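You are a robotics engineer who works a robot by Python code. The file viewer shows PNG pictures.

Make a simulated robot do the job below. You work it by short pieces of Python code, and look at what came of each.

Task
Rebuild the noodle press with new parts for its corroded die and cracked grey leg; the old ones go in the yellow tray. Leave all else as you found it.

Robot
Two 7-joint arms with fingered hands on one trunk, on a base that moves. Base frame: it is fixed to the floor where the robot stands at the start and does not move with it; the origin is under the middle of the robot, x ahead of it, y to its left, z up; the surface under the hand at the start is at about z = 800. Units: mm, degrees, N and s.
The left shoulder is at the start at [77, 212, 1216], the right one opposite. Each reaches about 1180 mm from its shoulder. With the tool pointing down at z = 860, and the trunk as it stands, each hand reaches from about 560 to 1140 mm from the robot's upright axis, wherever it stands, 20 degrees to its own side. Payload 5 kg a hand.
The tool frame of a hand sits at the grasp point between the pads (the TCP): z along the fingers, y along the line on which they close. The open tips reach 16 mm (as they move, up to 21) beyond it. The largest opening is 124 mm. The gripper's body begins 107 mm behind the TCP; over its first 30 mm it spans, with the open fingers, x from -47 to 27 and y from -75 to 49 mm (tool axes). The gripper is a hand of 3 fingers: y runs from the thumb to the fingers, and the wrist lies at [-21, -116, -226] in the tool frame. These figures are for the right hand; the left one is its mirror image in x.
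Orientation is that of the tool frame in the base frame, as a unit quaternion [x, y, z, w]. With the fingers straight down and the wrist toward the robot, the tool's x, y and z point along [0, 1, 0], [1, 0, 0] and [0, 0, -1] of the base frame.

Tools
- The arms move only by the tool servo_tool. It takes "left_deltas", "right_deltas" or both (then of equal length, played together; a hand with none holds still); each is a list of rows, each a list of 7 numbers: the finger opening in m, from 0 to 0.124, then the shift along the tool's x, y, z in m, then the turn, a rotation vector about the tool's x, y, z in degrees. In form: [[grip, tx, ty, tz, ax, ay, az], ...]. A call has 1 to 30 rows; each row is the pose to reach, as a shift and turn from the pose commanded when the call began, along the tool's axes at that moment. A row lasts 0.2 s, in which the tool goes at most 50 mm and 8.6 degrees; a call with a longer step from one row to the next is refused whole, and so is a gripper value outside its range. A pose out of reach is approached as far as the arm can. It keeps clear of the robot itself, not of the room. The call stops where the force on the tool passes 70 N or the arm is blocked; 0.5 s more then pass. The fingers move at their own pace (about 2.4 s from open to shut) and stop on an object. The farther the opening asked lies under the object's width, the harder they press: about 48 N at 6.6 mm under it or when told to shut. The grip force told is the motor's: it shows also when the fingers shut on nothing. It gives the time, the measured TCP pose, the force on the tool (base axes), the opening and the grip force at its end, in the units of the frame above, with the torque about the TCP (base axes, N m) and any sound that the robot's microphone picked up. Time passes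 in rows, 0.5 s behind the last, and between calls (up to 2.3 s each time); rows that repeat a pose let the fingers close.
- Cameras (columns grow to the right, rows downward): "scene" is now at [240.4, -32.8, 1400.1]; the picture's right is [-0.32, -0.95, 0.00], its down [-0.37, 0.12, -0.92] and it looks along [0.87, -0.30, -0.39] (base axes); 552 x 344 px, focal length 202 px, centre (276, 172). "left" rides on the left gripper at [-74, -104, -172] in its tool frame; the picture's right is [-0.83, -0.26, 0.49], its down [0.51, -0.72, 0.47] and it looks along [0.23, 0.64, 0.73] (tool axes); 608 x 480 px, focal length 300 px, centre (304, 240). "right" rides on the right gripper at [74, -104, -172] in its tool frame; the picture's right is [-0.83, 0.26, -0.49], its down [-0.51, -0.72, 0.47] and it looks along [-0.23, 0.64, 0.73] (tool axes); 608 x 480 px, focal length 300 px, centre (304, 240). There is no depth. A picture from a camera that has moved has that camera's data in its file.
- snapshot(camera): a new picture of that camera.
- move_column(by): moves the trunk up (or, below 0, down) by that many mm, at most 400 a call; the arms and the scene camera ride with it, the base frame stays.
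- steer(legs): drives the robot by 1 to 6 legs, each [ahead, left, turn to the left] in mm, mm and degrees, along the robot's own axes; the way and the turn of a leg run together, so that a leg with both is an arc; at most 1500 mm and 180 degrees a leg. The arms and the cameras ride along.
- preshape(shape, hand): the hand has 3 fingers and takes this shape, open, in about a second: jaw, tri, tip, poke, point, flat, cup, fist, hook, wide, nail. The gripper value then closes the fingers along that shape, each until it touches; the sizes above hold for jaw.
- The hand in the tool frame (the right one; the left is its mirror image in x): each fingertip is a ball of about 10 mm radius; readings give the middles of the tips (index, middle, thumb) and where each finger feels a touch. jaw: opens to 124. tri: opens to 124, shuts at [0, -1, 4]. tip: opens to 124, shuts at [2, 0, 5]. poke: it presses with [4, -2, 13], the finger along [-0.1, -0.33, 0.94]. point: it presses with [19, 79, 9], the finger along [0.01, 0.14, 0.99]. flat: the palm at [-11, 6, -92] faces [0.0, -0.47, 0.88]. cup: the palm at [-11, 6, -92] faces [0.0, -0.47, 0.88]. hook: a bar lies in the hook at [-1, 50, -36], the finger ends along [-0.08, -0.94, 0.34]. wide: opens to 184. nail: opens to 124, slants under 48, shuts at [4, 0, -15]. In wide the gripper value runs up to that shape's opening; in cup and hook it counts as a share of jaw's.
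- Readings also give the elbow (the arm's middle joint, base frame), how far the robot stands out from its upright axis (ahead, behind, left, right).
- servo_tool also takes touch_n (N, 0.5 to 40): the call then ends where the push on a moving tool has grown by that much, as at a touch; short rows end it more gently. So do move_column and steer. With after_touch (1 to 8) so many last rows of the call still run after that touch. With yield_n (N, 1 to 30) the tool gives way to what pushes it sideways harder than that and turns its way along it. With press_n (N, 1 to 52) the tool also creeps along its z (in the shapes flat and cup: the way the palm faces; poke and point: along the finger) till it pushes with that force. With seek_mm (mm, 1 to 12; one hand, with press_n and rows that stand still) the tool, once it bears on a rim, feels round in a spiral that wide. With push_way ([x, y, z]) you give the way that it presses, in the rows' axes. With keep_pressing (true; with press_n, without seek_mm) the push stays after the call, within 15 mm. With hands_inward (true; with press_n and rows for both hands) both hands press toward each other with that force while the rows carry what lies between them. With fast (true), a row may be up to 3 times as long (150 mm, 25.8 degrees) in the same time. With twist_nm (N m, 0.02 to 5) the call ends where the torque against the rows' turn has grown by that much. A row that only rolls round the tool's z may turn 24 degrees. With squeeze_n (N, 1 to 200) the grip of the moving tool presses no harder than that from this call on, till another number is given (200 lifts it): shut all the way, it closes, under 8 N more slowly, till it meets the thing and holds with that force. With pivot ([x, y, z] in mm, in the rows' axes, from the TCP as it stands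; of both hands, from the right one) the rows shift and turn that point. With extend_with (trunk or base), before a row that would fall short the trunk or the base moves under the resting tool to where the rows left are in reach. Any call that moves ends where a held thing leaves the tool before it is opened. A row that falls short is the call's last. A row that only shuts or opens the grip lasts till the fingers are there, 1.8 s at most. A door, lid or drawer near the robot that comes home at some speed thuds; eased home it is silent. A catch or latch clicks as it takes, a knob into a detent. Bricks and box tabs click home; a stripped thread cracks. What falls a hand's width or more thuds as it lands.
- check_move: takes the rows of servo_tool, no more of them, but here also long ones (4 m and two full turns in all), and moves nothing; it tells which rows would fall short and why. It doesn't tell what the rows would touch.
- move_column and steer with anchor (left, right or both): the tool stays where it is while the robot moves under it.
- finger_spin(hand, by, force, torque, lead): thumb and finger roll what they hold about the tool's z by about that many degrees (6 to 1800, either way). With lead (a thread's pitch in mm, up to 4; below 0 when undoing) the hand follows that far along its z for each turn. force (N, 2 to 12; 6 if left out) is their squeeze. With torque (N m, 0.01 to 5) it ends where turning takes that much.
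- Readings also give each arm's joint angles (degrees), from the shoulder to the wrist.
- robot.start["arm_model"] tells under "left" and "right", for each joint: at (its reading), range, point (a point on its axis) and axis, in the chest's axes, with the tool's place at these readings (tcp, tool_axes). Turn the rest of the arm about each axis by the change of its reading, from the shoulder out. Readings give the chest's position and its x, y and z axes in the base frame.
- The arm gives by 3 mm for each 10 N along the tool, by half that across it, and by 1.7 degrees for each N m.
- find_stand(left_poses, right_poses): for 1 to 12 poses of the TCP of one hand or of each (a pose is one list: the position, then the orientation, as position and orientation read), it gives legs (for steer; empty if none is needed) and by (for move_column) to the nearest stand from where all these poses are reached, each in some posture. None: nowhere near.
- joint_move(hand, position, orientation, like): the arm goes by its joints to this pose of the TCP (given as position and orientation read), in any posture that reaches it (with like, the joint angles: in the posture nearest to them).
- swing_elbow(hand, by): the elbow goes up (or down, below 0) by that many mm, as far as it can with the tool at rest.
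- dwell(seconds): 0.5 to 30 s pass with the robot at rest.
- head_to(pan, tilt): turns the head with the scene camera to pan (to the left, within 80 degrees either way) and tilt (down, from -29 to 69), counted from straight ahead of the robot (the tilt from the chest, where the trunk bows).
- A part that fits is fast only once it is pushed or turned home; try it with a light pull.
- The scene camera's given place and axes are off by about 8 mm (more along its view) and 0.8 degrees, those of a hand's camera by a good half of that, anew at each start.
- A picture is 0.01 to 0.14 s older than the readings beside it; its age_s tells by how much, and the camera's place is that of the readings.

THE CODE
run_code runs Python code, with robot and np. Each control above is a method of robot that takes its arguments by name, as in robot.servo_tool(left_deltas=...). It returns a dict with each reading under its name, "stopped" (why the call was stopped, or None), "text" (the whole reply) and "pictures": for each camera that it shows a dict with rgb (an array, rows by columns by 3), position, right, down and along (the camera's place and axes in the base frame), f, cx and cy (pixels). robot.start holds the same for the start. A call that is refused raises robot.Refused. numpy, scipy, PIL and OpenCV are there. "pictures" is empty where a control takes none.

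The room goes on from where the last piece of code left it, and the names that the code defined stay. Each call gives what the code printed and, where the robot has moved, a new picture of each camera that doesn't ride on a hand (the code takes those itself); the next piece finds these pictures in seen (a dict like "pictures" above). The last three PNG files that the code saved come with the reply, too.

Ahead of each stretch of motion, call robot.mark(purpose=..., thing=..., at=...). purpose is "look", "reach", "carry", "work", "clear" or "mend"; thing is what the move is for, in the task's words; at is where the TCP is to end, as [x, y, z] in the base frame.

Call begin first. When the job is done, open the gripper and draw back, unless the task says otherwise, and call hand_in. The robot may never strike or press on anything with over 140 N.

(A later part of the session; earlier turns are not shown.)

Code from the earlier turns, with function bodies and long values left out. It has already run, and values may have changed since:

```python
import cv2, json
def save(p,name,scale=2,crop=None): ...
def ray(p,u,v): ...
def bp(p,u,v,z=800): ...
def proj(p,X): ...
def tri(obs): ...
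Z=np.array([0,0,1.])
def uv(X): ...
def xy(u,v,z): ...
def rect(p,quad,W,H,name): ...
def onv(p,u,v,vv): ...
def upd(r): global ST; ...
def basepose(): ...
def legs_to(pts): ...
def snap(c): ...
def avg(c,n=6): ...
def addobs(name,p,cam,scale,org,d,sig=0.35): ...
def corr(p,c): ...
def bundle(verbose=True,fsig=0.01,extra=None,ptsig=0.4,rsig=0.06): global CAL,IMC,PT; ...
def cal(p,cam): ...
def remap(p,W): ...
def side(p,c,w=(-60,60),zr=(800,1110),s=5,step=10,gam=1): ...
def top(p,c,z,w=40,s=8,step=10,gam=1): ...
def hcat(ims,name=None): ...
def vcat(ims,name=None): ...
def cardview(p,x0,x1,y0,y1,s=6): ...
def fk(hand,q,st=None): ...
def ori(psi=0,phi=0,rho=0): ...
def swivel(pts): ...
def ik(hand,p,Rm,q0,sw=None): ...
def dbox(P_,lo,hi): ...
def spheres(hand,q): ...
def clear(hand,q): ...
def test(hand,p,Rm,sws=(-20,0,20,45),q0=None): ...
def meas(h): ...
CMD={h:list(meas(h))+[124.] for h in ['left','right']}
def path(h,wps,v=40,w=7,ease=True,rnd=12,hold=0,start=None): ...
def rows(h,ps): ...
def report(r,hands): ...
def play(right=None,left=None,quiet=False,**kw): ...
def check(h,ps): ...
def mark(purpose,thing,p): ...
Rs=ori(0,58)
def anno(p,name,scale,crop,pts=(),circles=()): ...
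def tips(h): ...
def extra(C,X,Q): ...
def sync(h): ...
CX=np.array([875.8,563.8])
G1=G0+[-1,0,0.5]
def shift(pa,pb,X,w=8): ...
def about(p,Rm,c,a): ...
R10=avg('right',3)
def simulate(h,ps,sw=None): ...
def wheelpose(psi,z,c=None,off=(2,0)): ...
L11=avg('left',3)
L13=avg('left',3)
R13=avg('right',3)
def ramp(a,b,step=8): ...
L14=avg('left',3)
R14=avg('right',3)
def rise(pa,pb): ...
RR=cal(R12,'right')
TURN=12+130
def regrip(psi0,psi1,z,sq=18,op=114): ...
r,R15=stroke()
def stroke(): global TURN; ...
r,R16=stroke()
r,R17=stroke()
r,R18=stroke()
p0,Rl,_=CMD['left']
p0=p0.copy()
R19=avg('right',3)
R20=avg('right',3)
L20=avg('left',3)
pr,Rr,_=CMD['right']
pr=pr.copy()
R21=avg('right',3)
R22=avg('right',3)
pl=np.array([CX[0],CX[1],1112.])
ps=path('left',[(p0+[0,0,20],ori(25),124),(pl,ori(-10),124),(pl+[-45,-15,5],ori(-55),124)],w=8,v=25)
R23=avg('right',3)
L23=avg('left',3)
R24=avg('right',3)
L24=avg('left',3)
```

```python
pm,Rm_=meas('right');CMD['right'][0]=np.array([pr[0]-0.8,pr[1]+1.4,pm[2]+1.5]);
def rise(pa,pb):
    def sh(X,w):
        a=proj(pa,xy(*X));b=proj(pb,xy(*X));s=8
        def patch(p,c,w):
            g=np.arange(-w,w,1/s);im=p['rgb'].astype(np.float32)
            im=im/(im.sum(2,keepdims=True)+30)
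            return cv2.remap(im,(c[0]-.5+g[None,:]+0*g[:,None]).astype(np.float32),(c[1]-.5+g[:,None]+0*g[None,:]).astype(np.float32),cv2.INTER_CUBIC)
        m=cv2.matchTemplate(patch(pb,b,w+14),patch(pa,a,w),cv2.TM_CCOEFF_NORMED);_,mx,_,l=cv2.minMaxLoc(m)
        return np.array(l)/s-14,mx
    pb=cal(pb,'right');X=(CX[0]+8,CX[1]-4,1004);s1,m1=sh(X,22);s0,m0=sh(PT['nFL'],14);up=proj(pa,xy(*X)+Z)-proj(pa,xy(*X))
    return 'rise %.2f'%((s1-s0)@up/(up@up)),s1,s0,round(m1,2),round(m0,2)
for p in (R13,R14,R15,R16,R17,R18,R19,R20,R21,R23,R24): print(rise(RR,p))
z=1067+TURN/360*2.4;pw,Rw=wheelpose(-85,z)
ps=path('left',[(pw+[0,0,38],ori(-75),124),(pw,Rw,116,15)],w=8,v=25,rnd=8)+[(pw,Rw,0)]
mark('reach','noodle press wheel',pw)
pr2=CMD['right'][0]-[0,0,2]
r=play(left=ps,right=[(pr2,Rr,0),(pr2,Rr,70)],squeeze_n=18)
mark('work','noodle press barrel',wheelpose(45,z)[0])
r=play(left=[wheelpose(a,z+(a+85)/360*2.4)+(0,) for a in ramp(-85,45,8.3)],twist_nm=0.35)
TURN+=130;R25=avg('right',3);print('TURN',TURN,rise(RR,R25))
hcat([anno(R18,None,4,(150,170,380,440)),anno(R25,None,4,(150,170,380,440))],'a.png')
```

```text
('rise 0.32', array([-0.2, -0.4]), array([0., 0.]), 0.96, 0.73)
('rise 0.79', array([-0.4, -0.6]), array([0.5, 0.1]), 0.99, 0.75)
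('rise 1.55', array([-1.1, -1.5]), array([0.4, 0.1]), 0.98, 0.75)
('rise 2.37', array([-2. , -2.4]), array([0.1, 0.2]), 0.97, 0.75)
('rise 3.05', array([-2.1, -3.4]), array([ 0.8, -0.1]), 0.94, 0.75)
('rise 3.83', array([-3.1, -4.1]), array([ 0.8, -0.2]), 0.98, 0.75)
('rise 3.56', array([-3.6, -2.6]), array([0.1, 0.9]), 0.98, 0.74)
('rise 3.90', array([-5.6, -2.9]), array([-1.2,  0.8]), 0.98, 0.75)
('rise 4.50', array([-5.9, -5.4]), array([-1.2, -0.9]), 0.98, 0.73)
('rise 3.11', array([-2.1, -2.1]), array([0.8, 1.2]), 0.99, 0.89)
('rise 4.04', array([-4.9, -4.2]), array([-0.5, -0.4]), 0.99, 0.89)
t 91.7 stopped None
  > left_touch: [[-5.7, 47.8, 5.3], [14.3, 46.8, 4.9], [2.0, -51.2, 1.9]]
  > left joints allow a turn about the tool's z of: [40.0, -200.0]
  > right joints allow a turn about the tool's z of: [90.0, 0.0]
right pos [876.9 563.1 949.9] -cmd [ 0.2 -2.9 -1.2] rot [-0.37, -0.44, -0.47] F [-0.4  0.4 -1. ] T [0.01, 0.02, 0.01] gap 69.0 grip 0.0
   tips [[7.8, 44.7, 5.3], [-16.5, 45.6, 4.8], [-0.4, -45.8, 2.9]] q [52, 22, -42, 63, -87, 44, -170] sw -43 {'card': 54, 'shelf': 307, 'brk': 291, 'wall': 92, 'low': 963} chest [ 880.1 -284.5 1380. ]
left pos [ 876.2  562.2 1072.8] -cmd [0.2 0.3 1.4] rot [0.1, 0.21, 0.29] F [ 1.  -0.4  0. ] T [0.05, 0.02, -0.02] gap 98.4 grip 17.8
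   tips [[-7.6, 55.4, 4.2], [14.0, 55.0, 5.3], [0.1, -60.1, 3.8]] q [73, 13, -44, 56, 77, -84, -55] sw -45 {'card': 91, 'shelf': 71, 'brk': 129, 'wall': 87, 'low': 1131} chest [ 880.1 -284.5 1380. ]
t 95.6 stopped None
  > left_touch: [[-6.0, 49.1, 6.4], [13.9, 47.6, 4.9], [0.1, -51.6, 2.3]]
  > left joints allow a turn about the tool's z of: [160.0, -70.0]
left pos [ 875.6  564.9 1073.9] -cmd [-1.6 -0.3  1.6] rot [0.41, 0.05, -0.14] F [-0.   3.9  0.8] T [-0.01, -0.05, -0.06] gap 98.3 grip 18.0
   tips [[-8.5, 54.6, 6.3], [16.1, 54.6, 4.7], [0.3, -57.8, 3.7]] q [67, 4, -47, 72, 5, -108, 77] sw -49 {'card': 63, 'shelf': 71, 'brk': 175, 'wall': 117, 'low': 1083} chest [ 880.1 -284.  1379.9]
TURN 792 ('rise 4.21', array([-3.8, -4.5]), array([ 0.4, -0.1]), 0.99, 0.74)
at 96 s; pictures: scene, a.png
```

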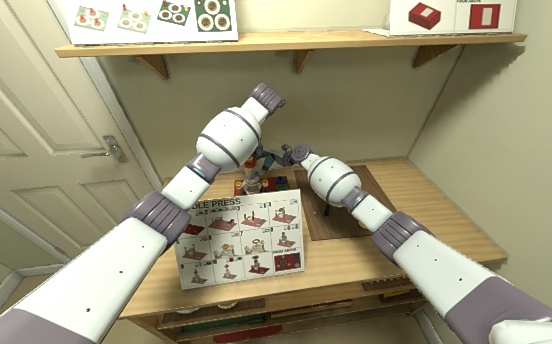

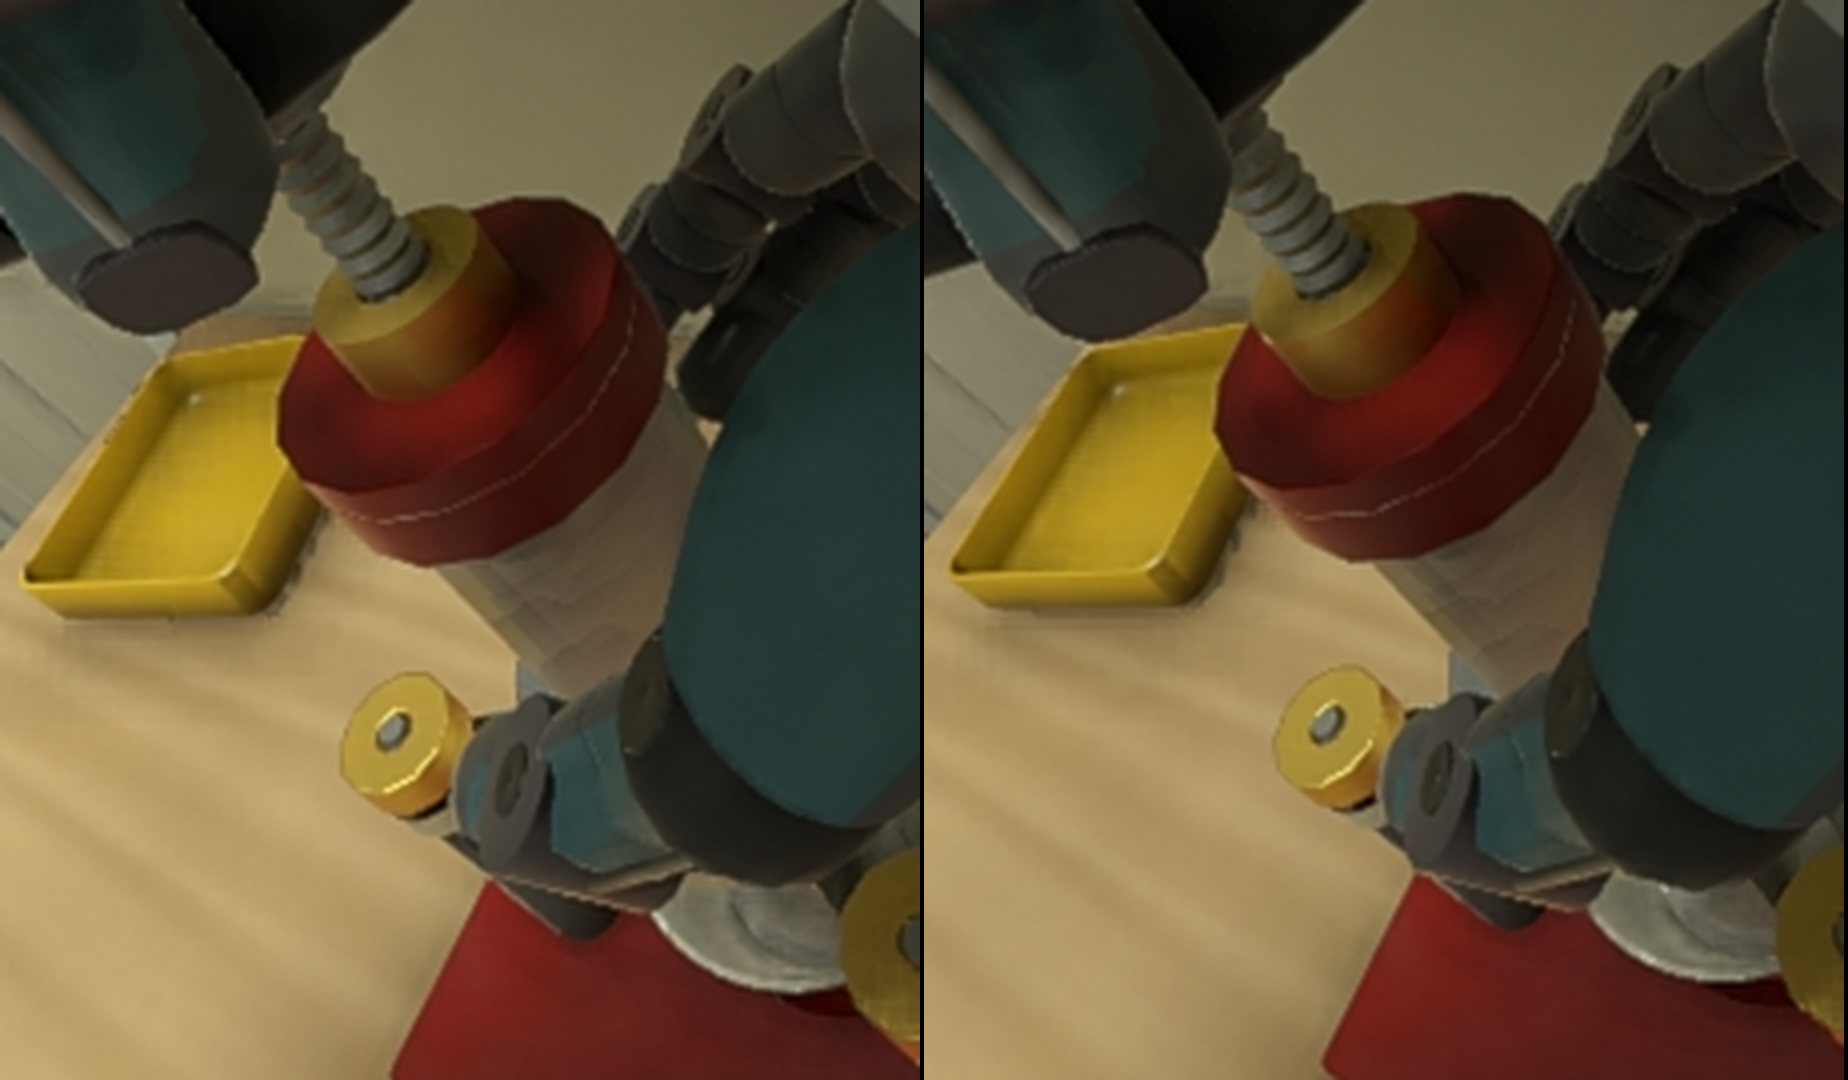

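```python
hcat([side(cal(p,'right'),CX,w=(-45,45),zr=(830,1020),s=6) for p in (R10,R23,R25)],'a.png')
L25=avg('left',3)
hcat([side(cal(p,'left'),CX,w=(-45,45),zr=(780,960),s=6) for p in (L11,L13,L23)],'b.png')
hcat([side(cal(p,'left'),CX,w=(-45,45),zr=(780,960),s=6) for p in (L14,L20,L25)],'c.png')
```

```text
at 96 s; pictures: a.png, b.png, c.png
```

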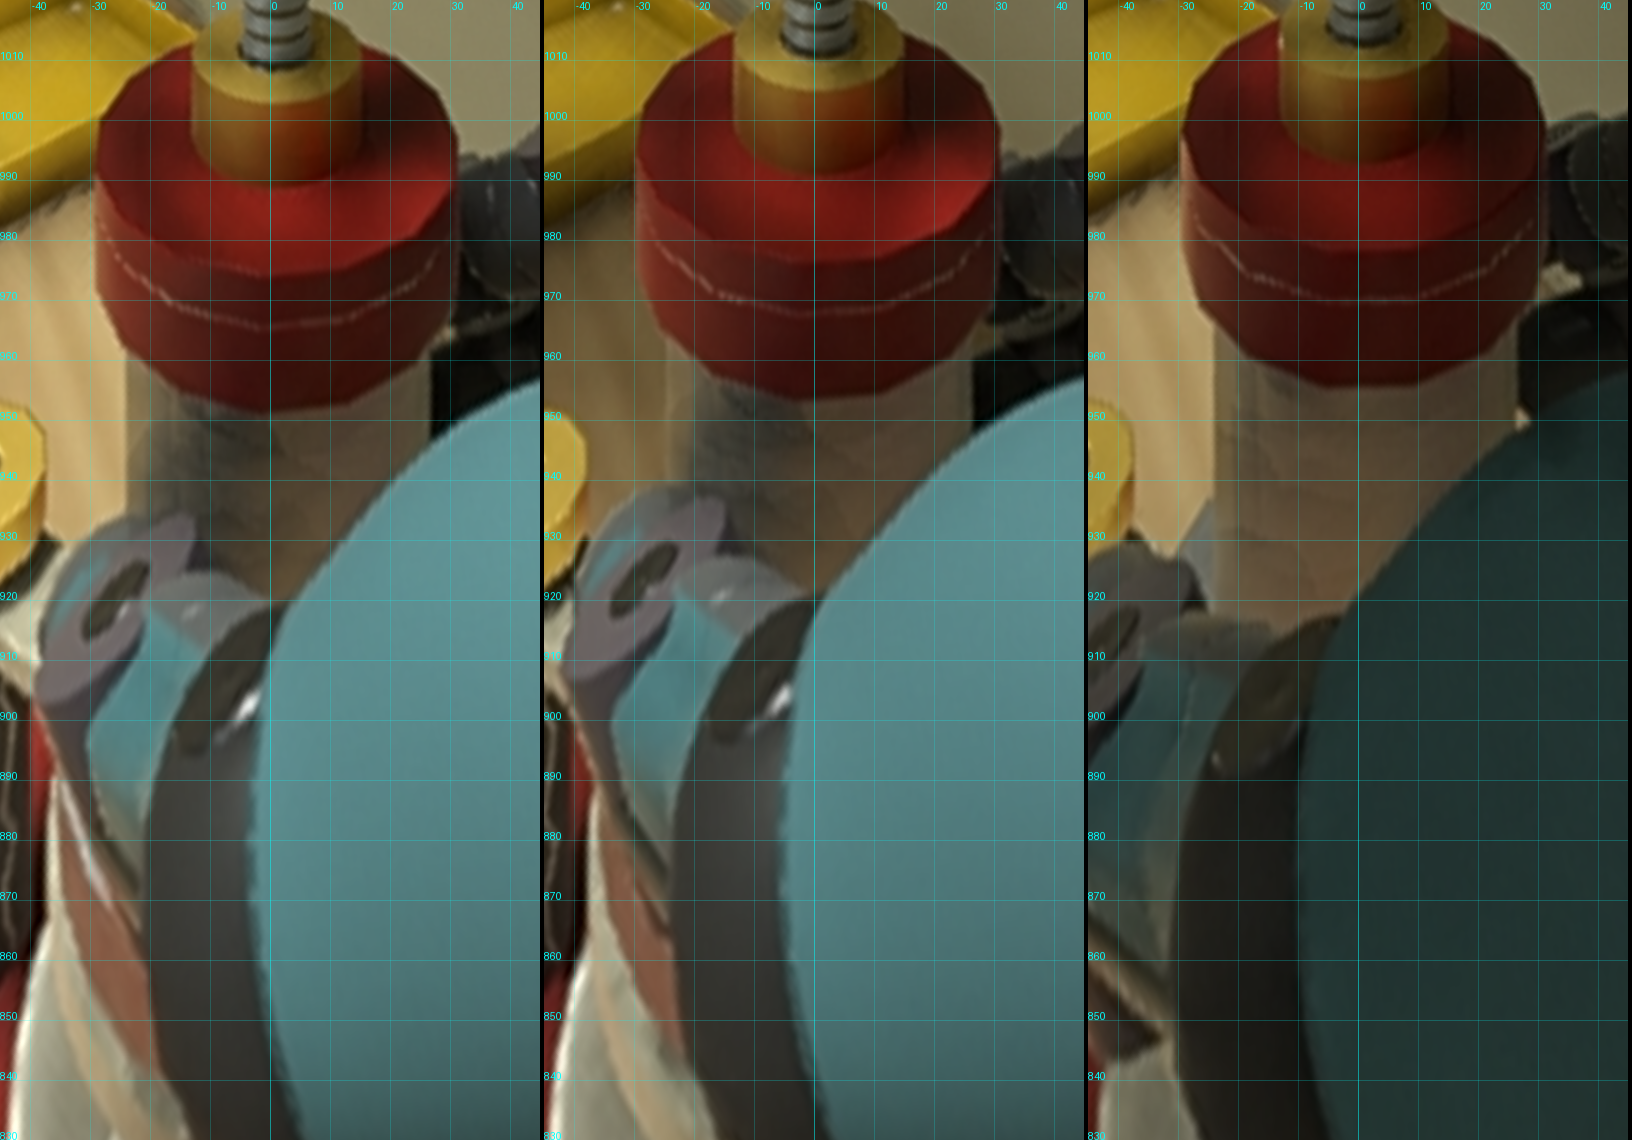

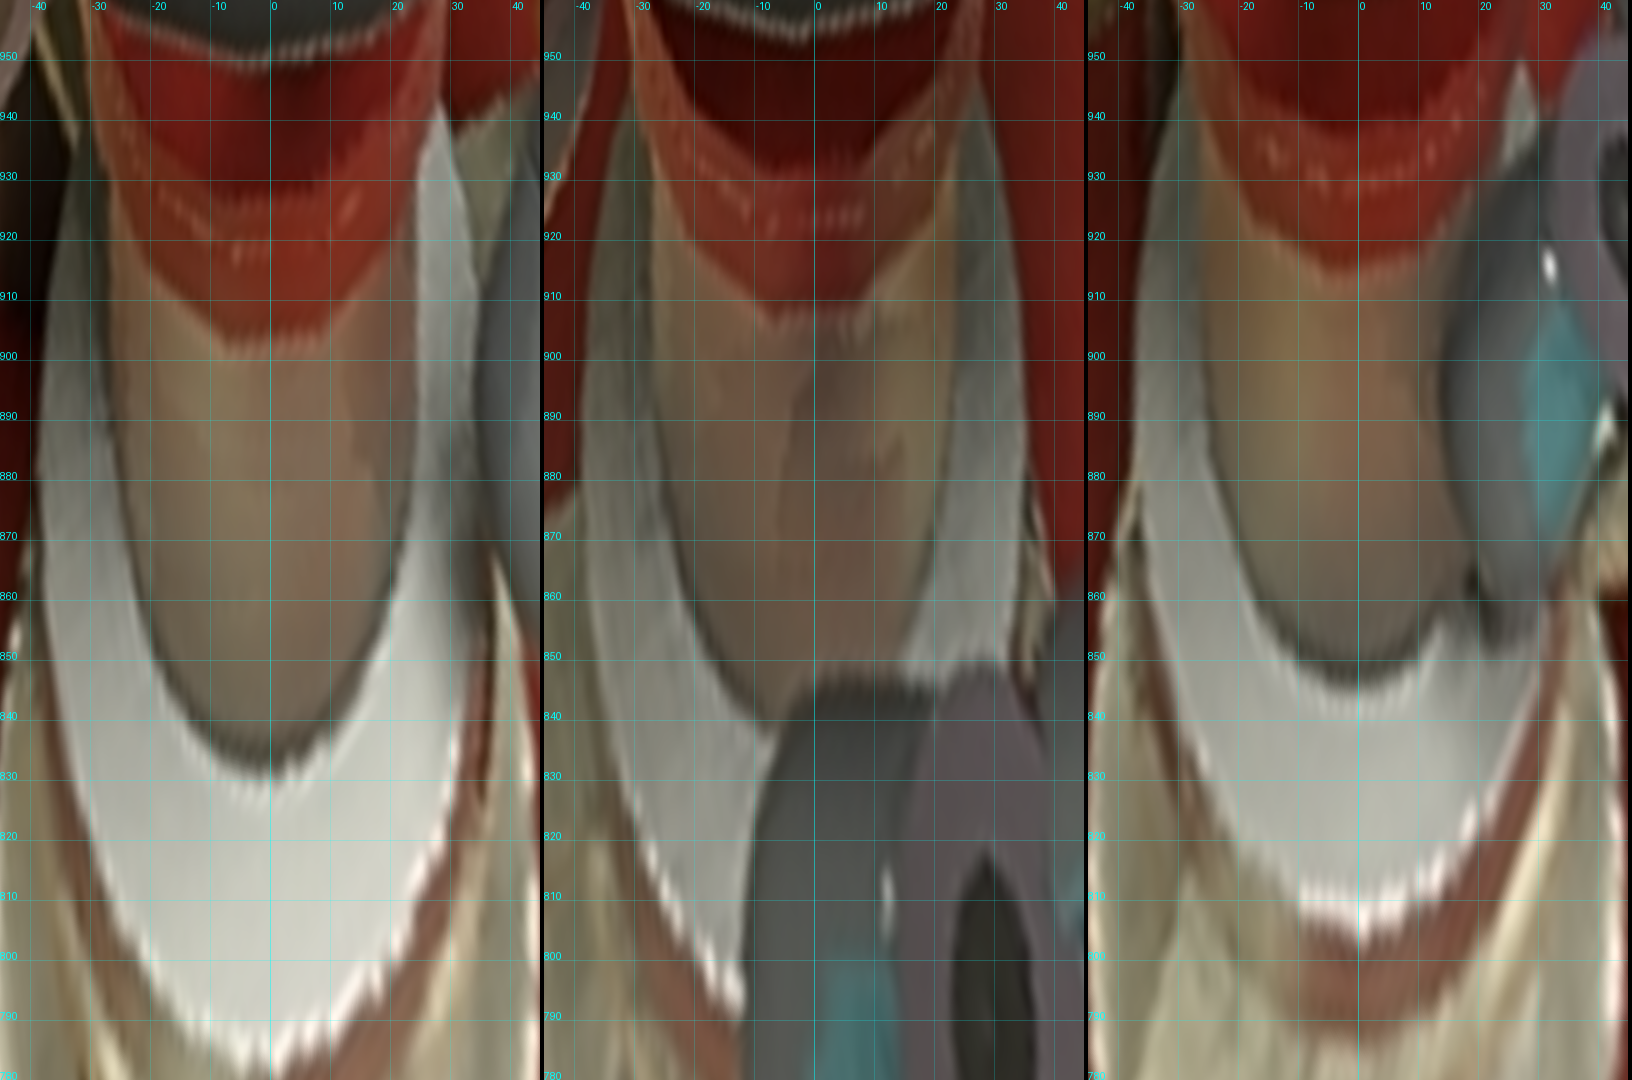

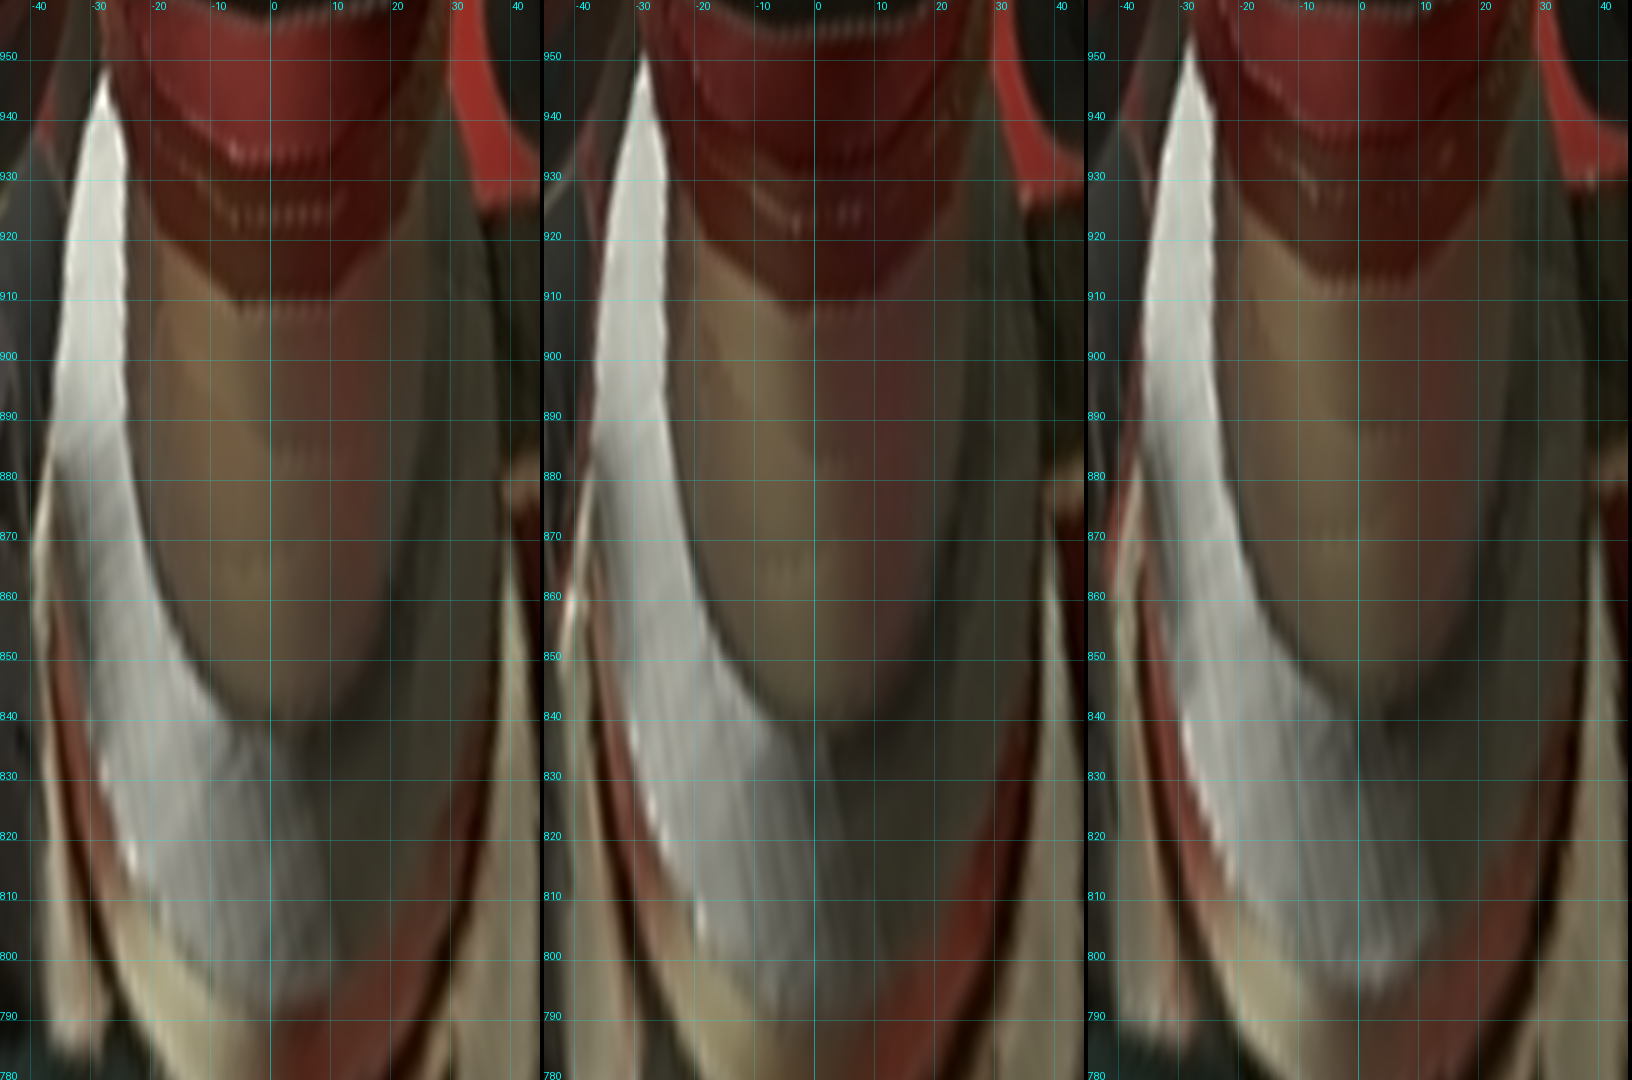

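```python
def rawrise(pa,pb):
    pb=dict(pb);pb.update({k:pa[k] for k in ('position','right','down','along')});return rise2(cal(pa,'right'),cal(pb,'right'))
def rise2(pa,pb):
    def sh(X,w):
        a=proj(pa,xy(*X));b=proj(pb,xy(*X));s=8
        def patch(p,c,w):
            g=np.arange(-w,w,1/s);im=p['rgb'].astype(np.float32);im=im/(im.sum(2,keepdims=True)+30)
            return cv2.remap(im,(c[0]-.5+g[None,:]+0*g[:,None]).astype(np.float32),(c[1]-.5+g[:,None]+0*g[None,:]).astype(np.float32),cv2.INTER_CUBIC)
        m=cv2.matchTemplate(patch(pb,b,w+14),patch(pa,a,w),cv2.TM_CCOEFF_NORMED);_,mx,_,l=cv2.minMaxLoc(m)
        return np.array(l)/s-14,mx
    X=(CX[0]+8,CX[1]-4,1008);s1,m1=sh(X,22);s0,m0=sh(PT['nFL'],14);up=proj(pa,xy(*X)+Z)-proj(pa,xy(*X))
    return 'rise %.2f'%((s1-s0)@up/(up@up)),s1,s0,round(m1,2),round(m0,2)
r,R26=stroke();print(rawrise(R25,R26))
hcat([anno(R25,None,4,(150,170,380,440)),anno(R26,None,4,(150,170,380,440))],'a.png')
```

```text
t 104.6 stopped None
  > left_touch: [[-6.7, 48.1, 5.1], [13.1, 47.7, 5.7], [-1.2, -50.6, 2.9]]
  > left joints allow a turn about the tool's z of: [160.0, -70.0]
left pos [ 876.1  565.7 1075.5] -cmd [-1.1  0.5  2.4] rot [0.32, -0.03, 0.2] F [-1.   0.4 -0.4] T [-0.1, -0.15, -0.02] gap 97.1 grip 17.4
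   tips [[-7.8, 54.3, 5.3], [16.1, 54.6, 4.7], [1.0, -58.3, 4.6]] q [68, 5, -48, 72, 7, -108, 78] sw -47 {'card': 64, 'shelf': 70, 'brk': 173, 'wall': 115, 'low': 1089} chest [ 880.1 -283.  1379.7]
TURN 922 ('rise 4.84', array([-5.4, -4.2]), array([-0.8,  0.9]), 0.99, 0.68)
('rise 0.17', array([0.8, 0.8]), array([0.5, 1.2]), 0.99, 0.97)
at 105 s; pictures: scene, a.png
```

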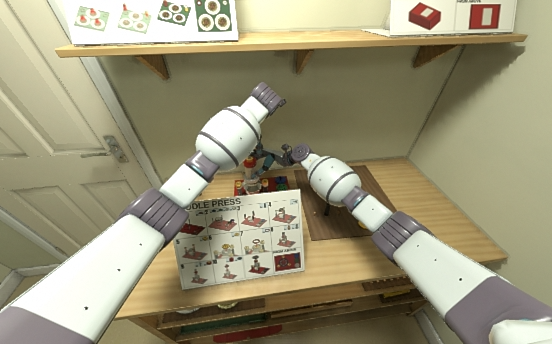

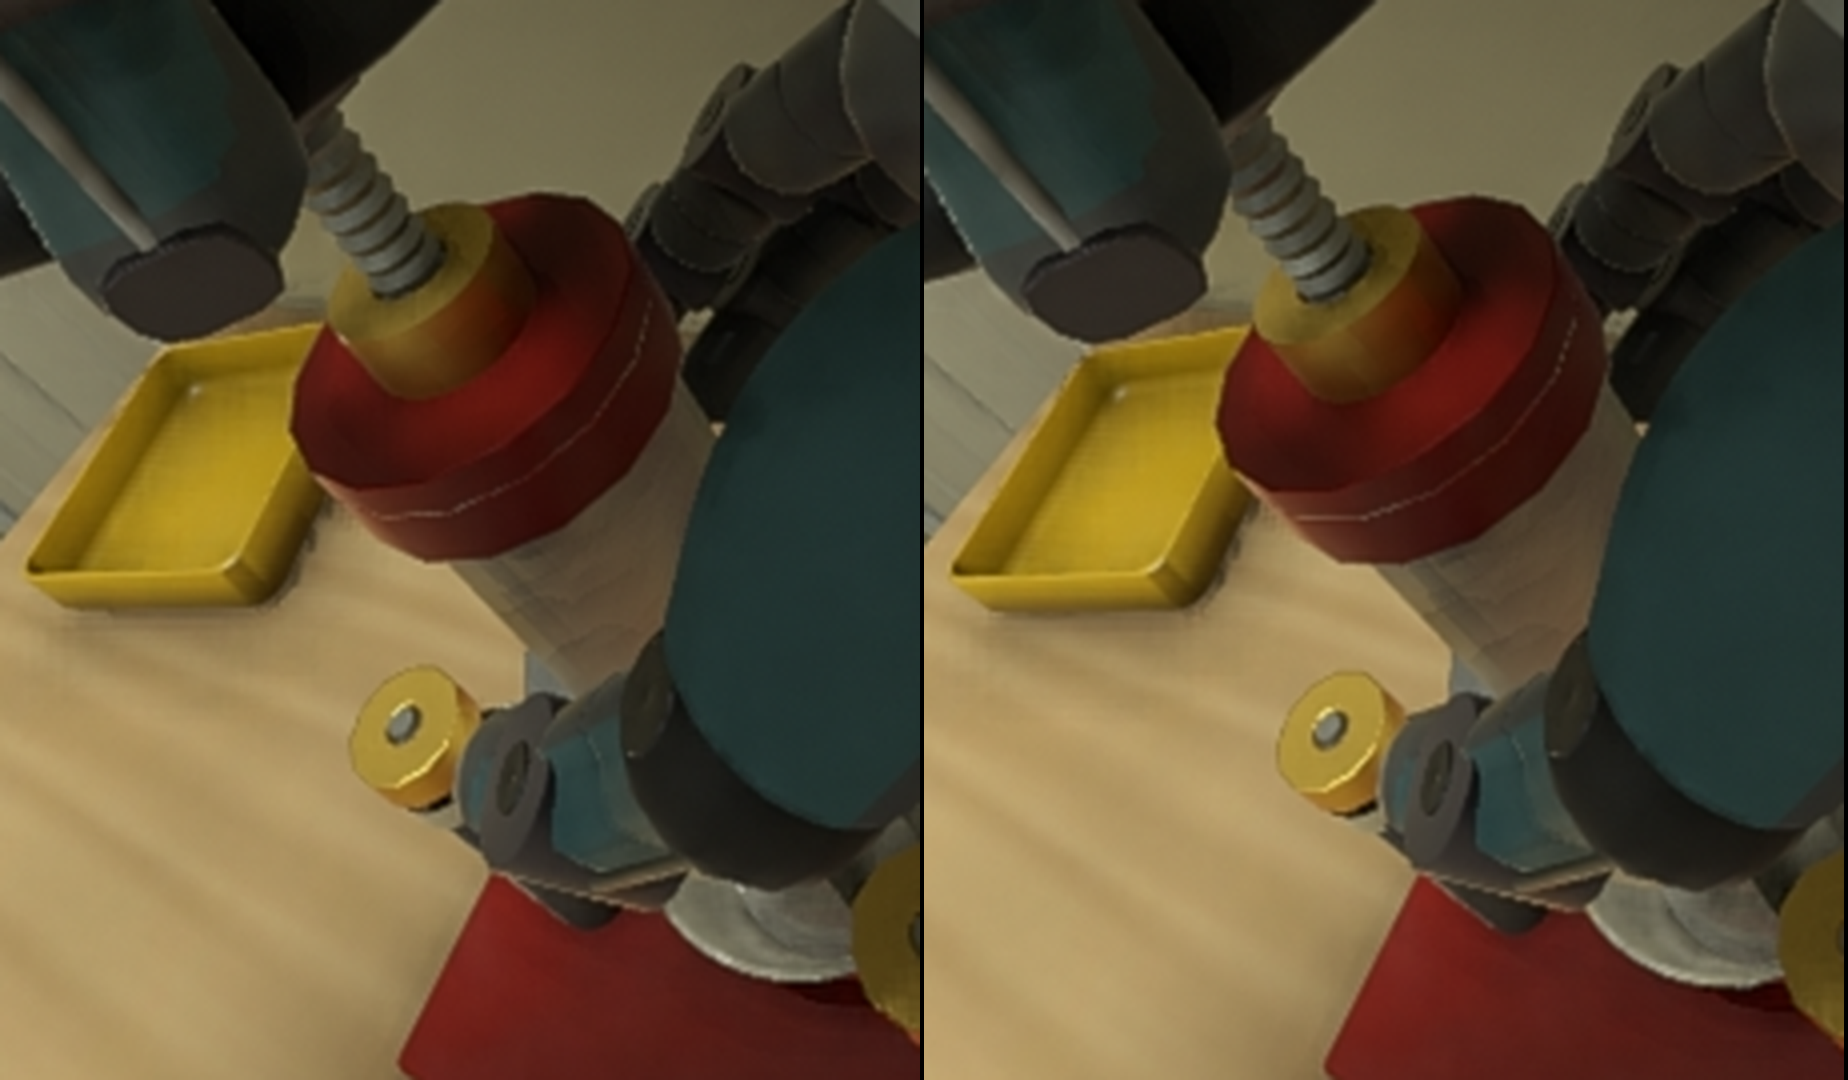

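```python
pL,RL,_=CMD['left']
psl=[(pL,RL,124),(pL,RL,124)]+path('left',[(pL+[0,0,18],ori(25),124),(np.array([CX[0],CX[1],1112.]),ori(-10),124),(np.array([CX[0]-45,CX[1]-15,1117.]),ori(-55),124)],w=8,v=25)
G3=about(G1+[0,0,7],Rs,CX,4);G3=(G3[0]+[0,0.5,0],G3[1])
sync('right')
psr=path('right',[(G3[0],G3[1],66)],w=4)
mark('reach','noodle press barrel',G3[0])
r=play(left=psl,right=psr)
```

```text
t 109.8 stopped None
  > left joints allow a turn about the tool's z of: [80.0, -190.0]
  > right joints allow a turn about the tool's z of: [120.0, 0.0]
  > heard: pop
right pos [878.5 563.3 948.3] -cmd [ 1.  -1.1 -1.2] rot [-0.24, -0.06, 0.24] F [ 0.3 -1.1 -0.5] T [0.02, -0.01, 0.03] gap 65.9 grip 0.1
   tips [[7.9, 42.3, 5.3], [-16.6, 43.6, 4.6], [0.0, -43.6, 3.3]] q [50, 24, -44, 69, -95, 36, -158] sw -41 {'card': 49, 'shelf': 311, 'brk': 314, 'wall': 102, 'low': 961} chest [ 880.5 -283.3 1379.7]
left pos [ 831.   547.6 1119.6] -cmd [ 0.2 -1.2  2.6] rot [0.13, 0.09, -0.17] F [-0.2 -0.6  0.7] T [-0.01, -0.01, 0.01] gap 116.2 grip 0.0
   tips [[-7.7, 70.6, 4.1], [14.8, 72.2, 5.3], [-0.3, -72.7, 1.7]] q [69, 22, -43, 77, 65, -79, -19] sw -43 {'card': 106, 'shelf': 35, 'brk': 98, 'wall': 127, 'low': 1119} chest [ 880.5 -283.3 1379.7]
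at 110 s; pictures: scene
```

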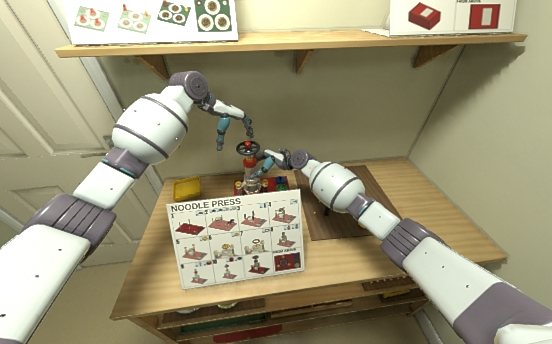

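```python
R27=avg('right',3);L27=avg('left',3)
hcat([anno(R27,None,3,(50,60,400,480)),anno(L27,None,4,(270,200,510,440))],'a.png')
hcat([side(cal(p,'right'),CX,w=(-60,60),zr=(930,1110),s=5) for p in (R10,R24,R27)],'b.png')
```

```text
at 113 s; pictures: b.png
```

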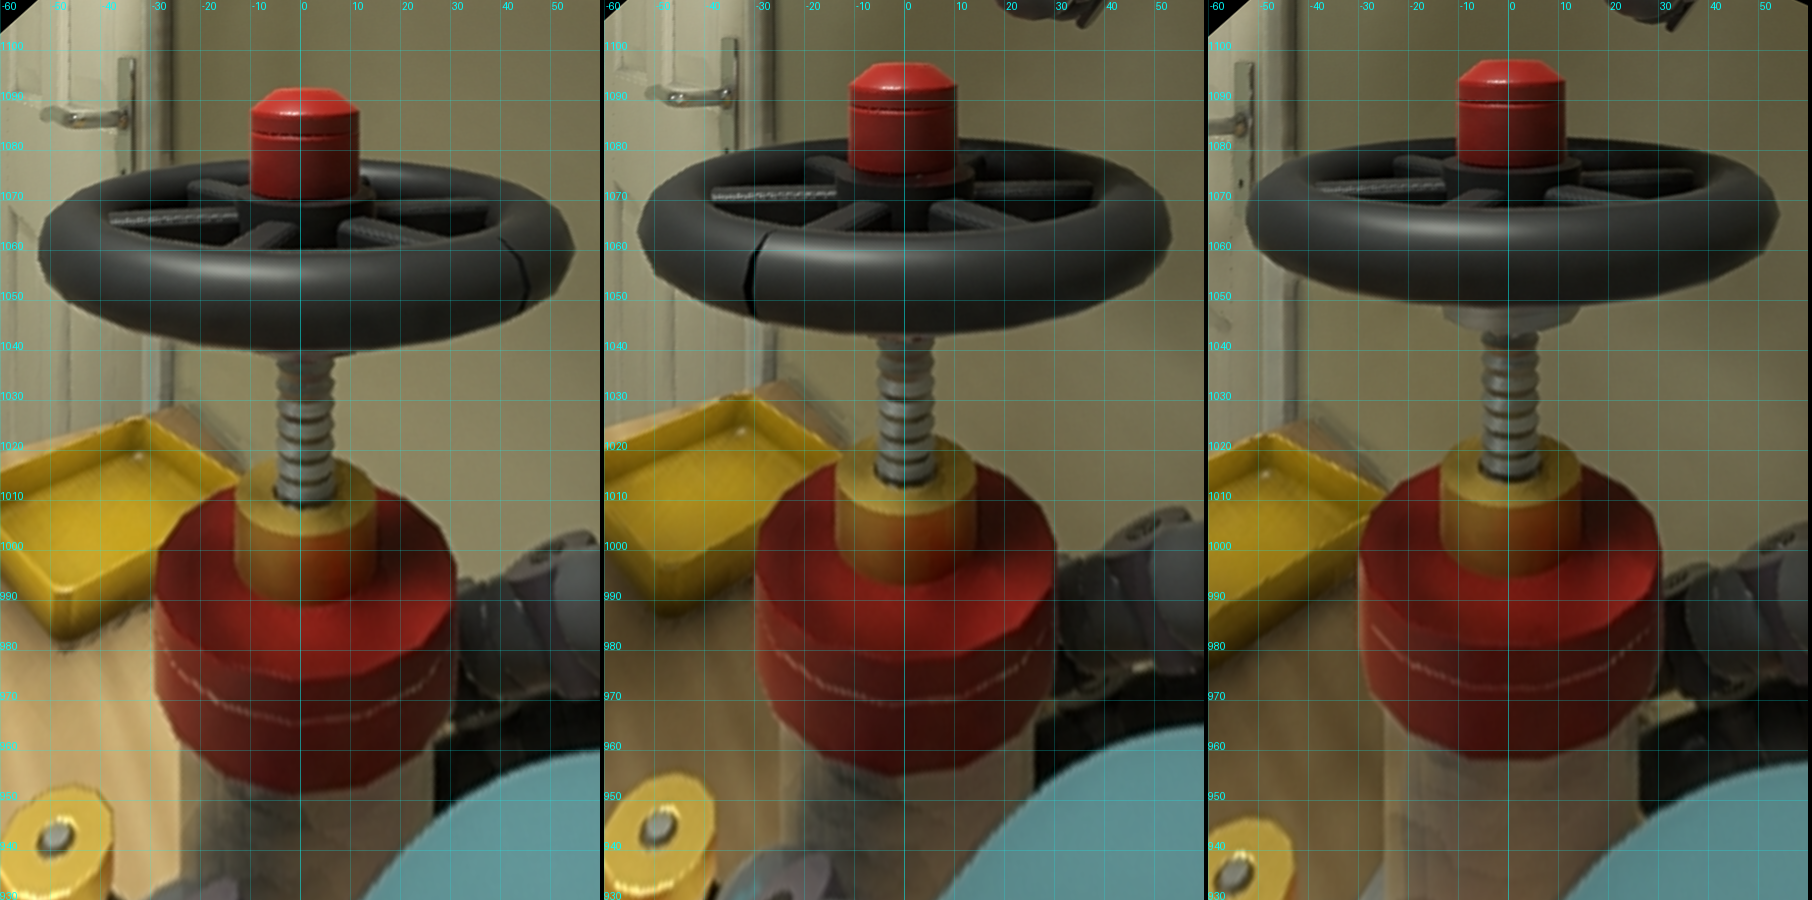

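```python
Gp,Gr=G3
mark('reach','noodle press barrel',Gp)
r=play(right=[(Gp,Gr,0),(Gp,Gr,0)],squeeze_n=28)
GB=meas('right');R28=avg('right',3)
mark('work','noodle press barrel',Gp+[0,0,10])
r=play(right=[(Gp+[0,0,d],Gr,0) for d in (2,4,6,8,10,10,10)],touch_n=15)
R29=avg('right',3);L29=avg('left',3)
hcat([anno(R28,None,2,(50,0,400,480)),anno(R29,None,2,(50,0,400,480))],'a.png')
hcat([anno(L27,None,4,(270,200,510,440)),anno(L29,None,4,(270,200,510,440))],'b.png')
```

```text
t 114.6 stopped None
  > left_mean force: [0.18, 0.16, 0.1]
  > right_mean force: [0.71, 0.83, 0.0]
  > right_touch: [[9.1, 24.0, 5.6], [-14.9, 22.2, 4.7], [-0.1, -24.6, 3.2]]
  > right joints allow a turn about the tool's z of: [120.0, 0.0]
right pos [879.7 564.7 946.7] -cmd [ 2.2  0.3 -2.8] rot [-0.13, 0.04, 0.01] F [-0.5  3.7 -0.9] T [-0.01, -0.01, -0.05] gap 41.0 grip 28.2
   tips [[8.8, 30.1, 5.6], [-14.9, 30.0, 4.1], [1.3, -32.2, 2.9]] q [50, 24, -44, 69, -95, 36, -158] sw -41 {'card': 49, 'shelf': 311, 'brk': 313, 'wall': 102, 'low': 961} chest [ 880.5 -282.9 1379.8]
t 116.7 stopped stopped in row 5 (right hand): the force on the tool changed by as much as was asked; the commanded pose now lies on the row's line, as far along as the tool got
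  > right_touch: [[9.4, 22.7, 5.4], [-14.3, 23.3, 6.3], [-1.7, -25.3, 2.7]]
  > right joints allow a turn about the tool's z of: [120.0, 0.0]
  > stopped in row 5 (right hand): the force on the tool changed by as much as was asked; the commanded pose now lies on the row's line, as far along as the tool got
right pos [878.5 565.2 949.6] -cmd [ 1.   0.7 -9.9] rot [-0.56, -0.39, 0.18] F [ 1.4 -0.5 -6.9] T [0.01, -0.04, 0.06] gap 39.3 grip 28.2
   tips [[8.8, 30.1, 5.6], [-16.5, 29.9, 6.2], [-1.4, -32.4, 2.3]] q [50, 24, -44, 70, -96, 37, -157] sw -41 {'card': 49, 'shelf': 308, 'brk': 311, 'wall': 102, 'low': 963} chest [ 880.8 -283.1 1379.4]
at 118 s; pictures: scene, a.png, b.png
```

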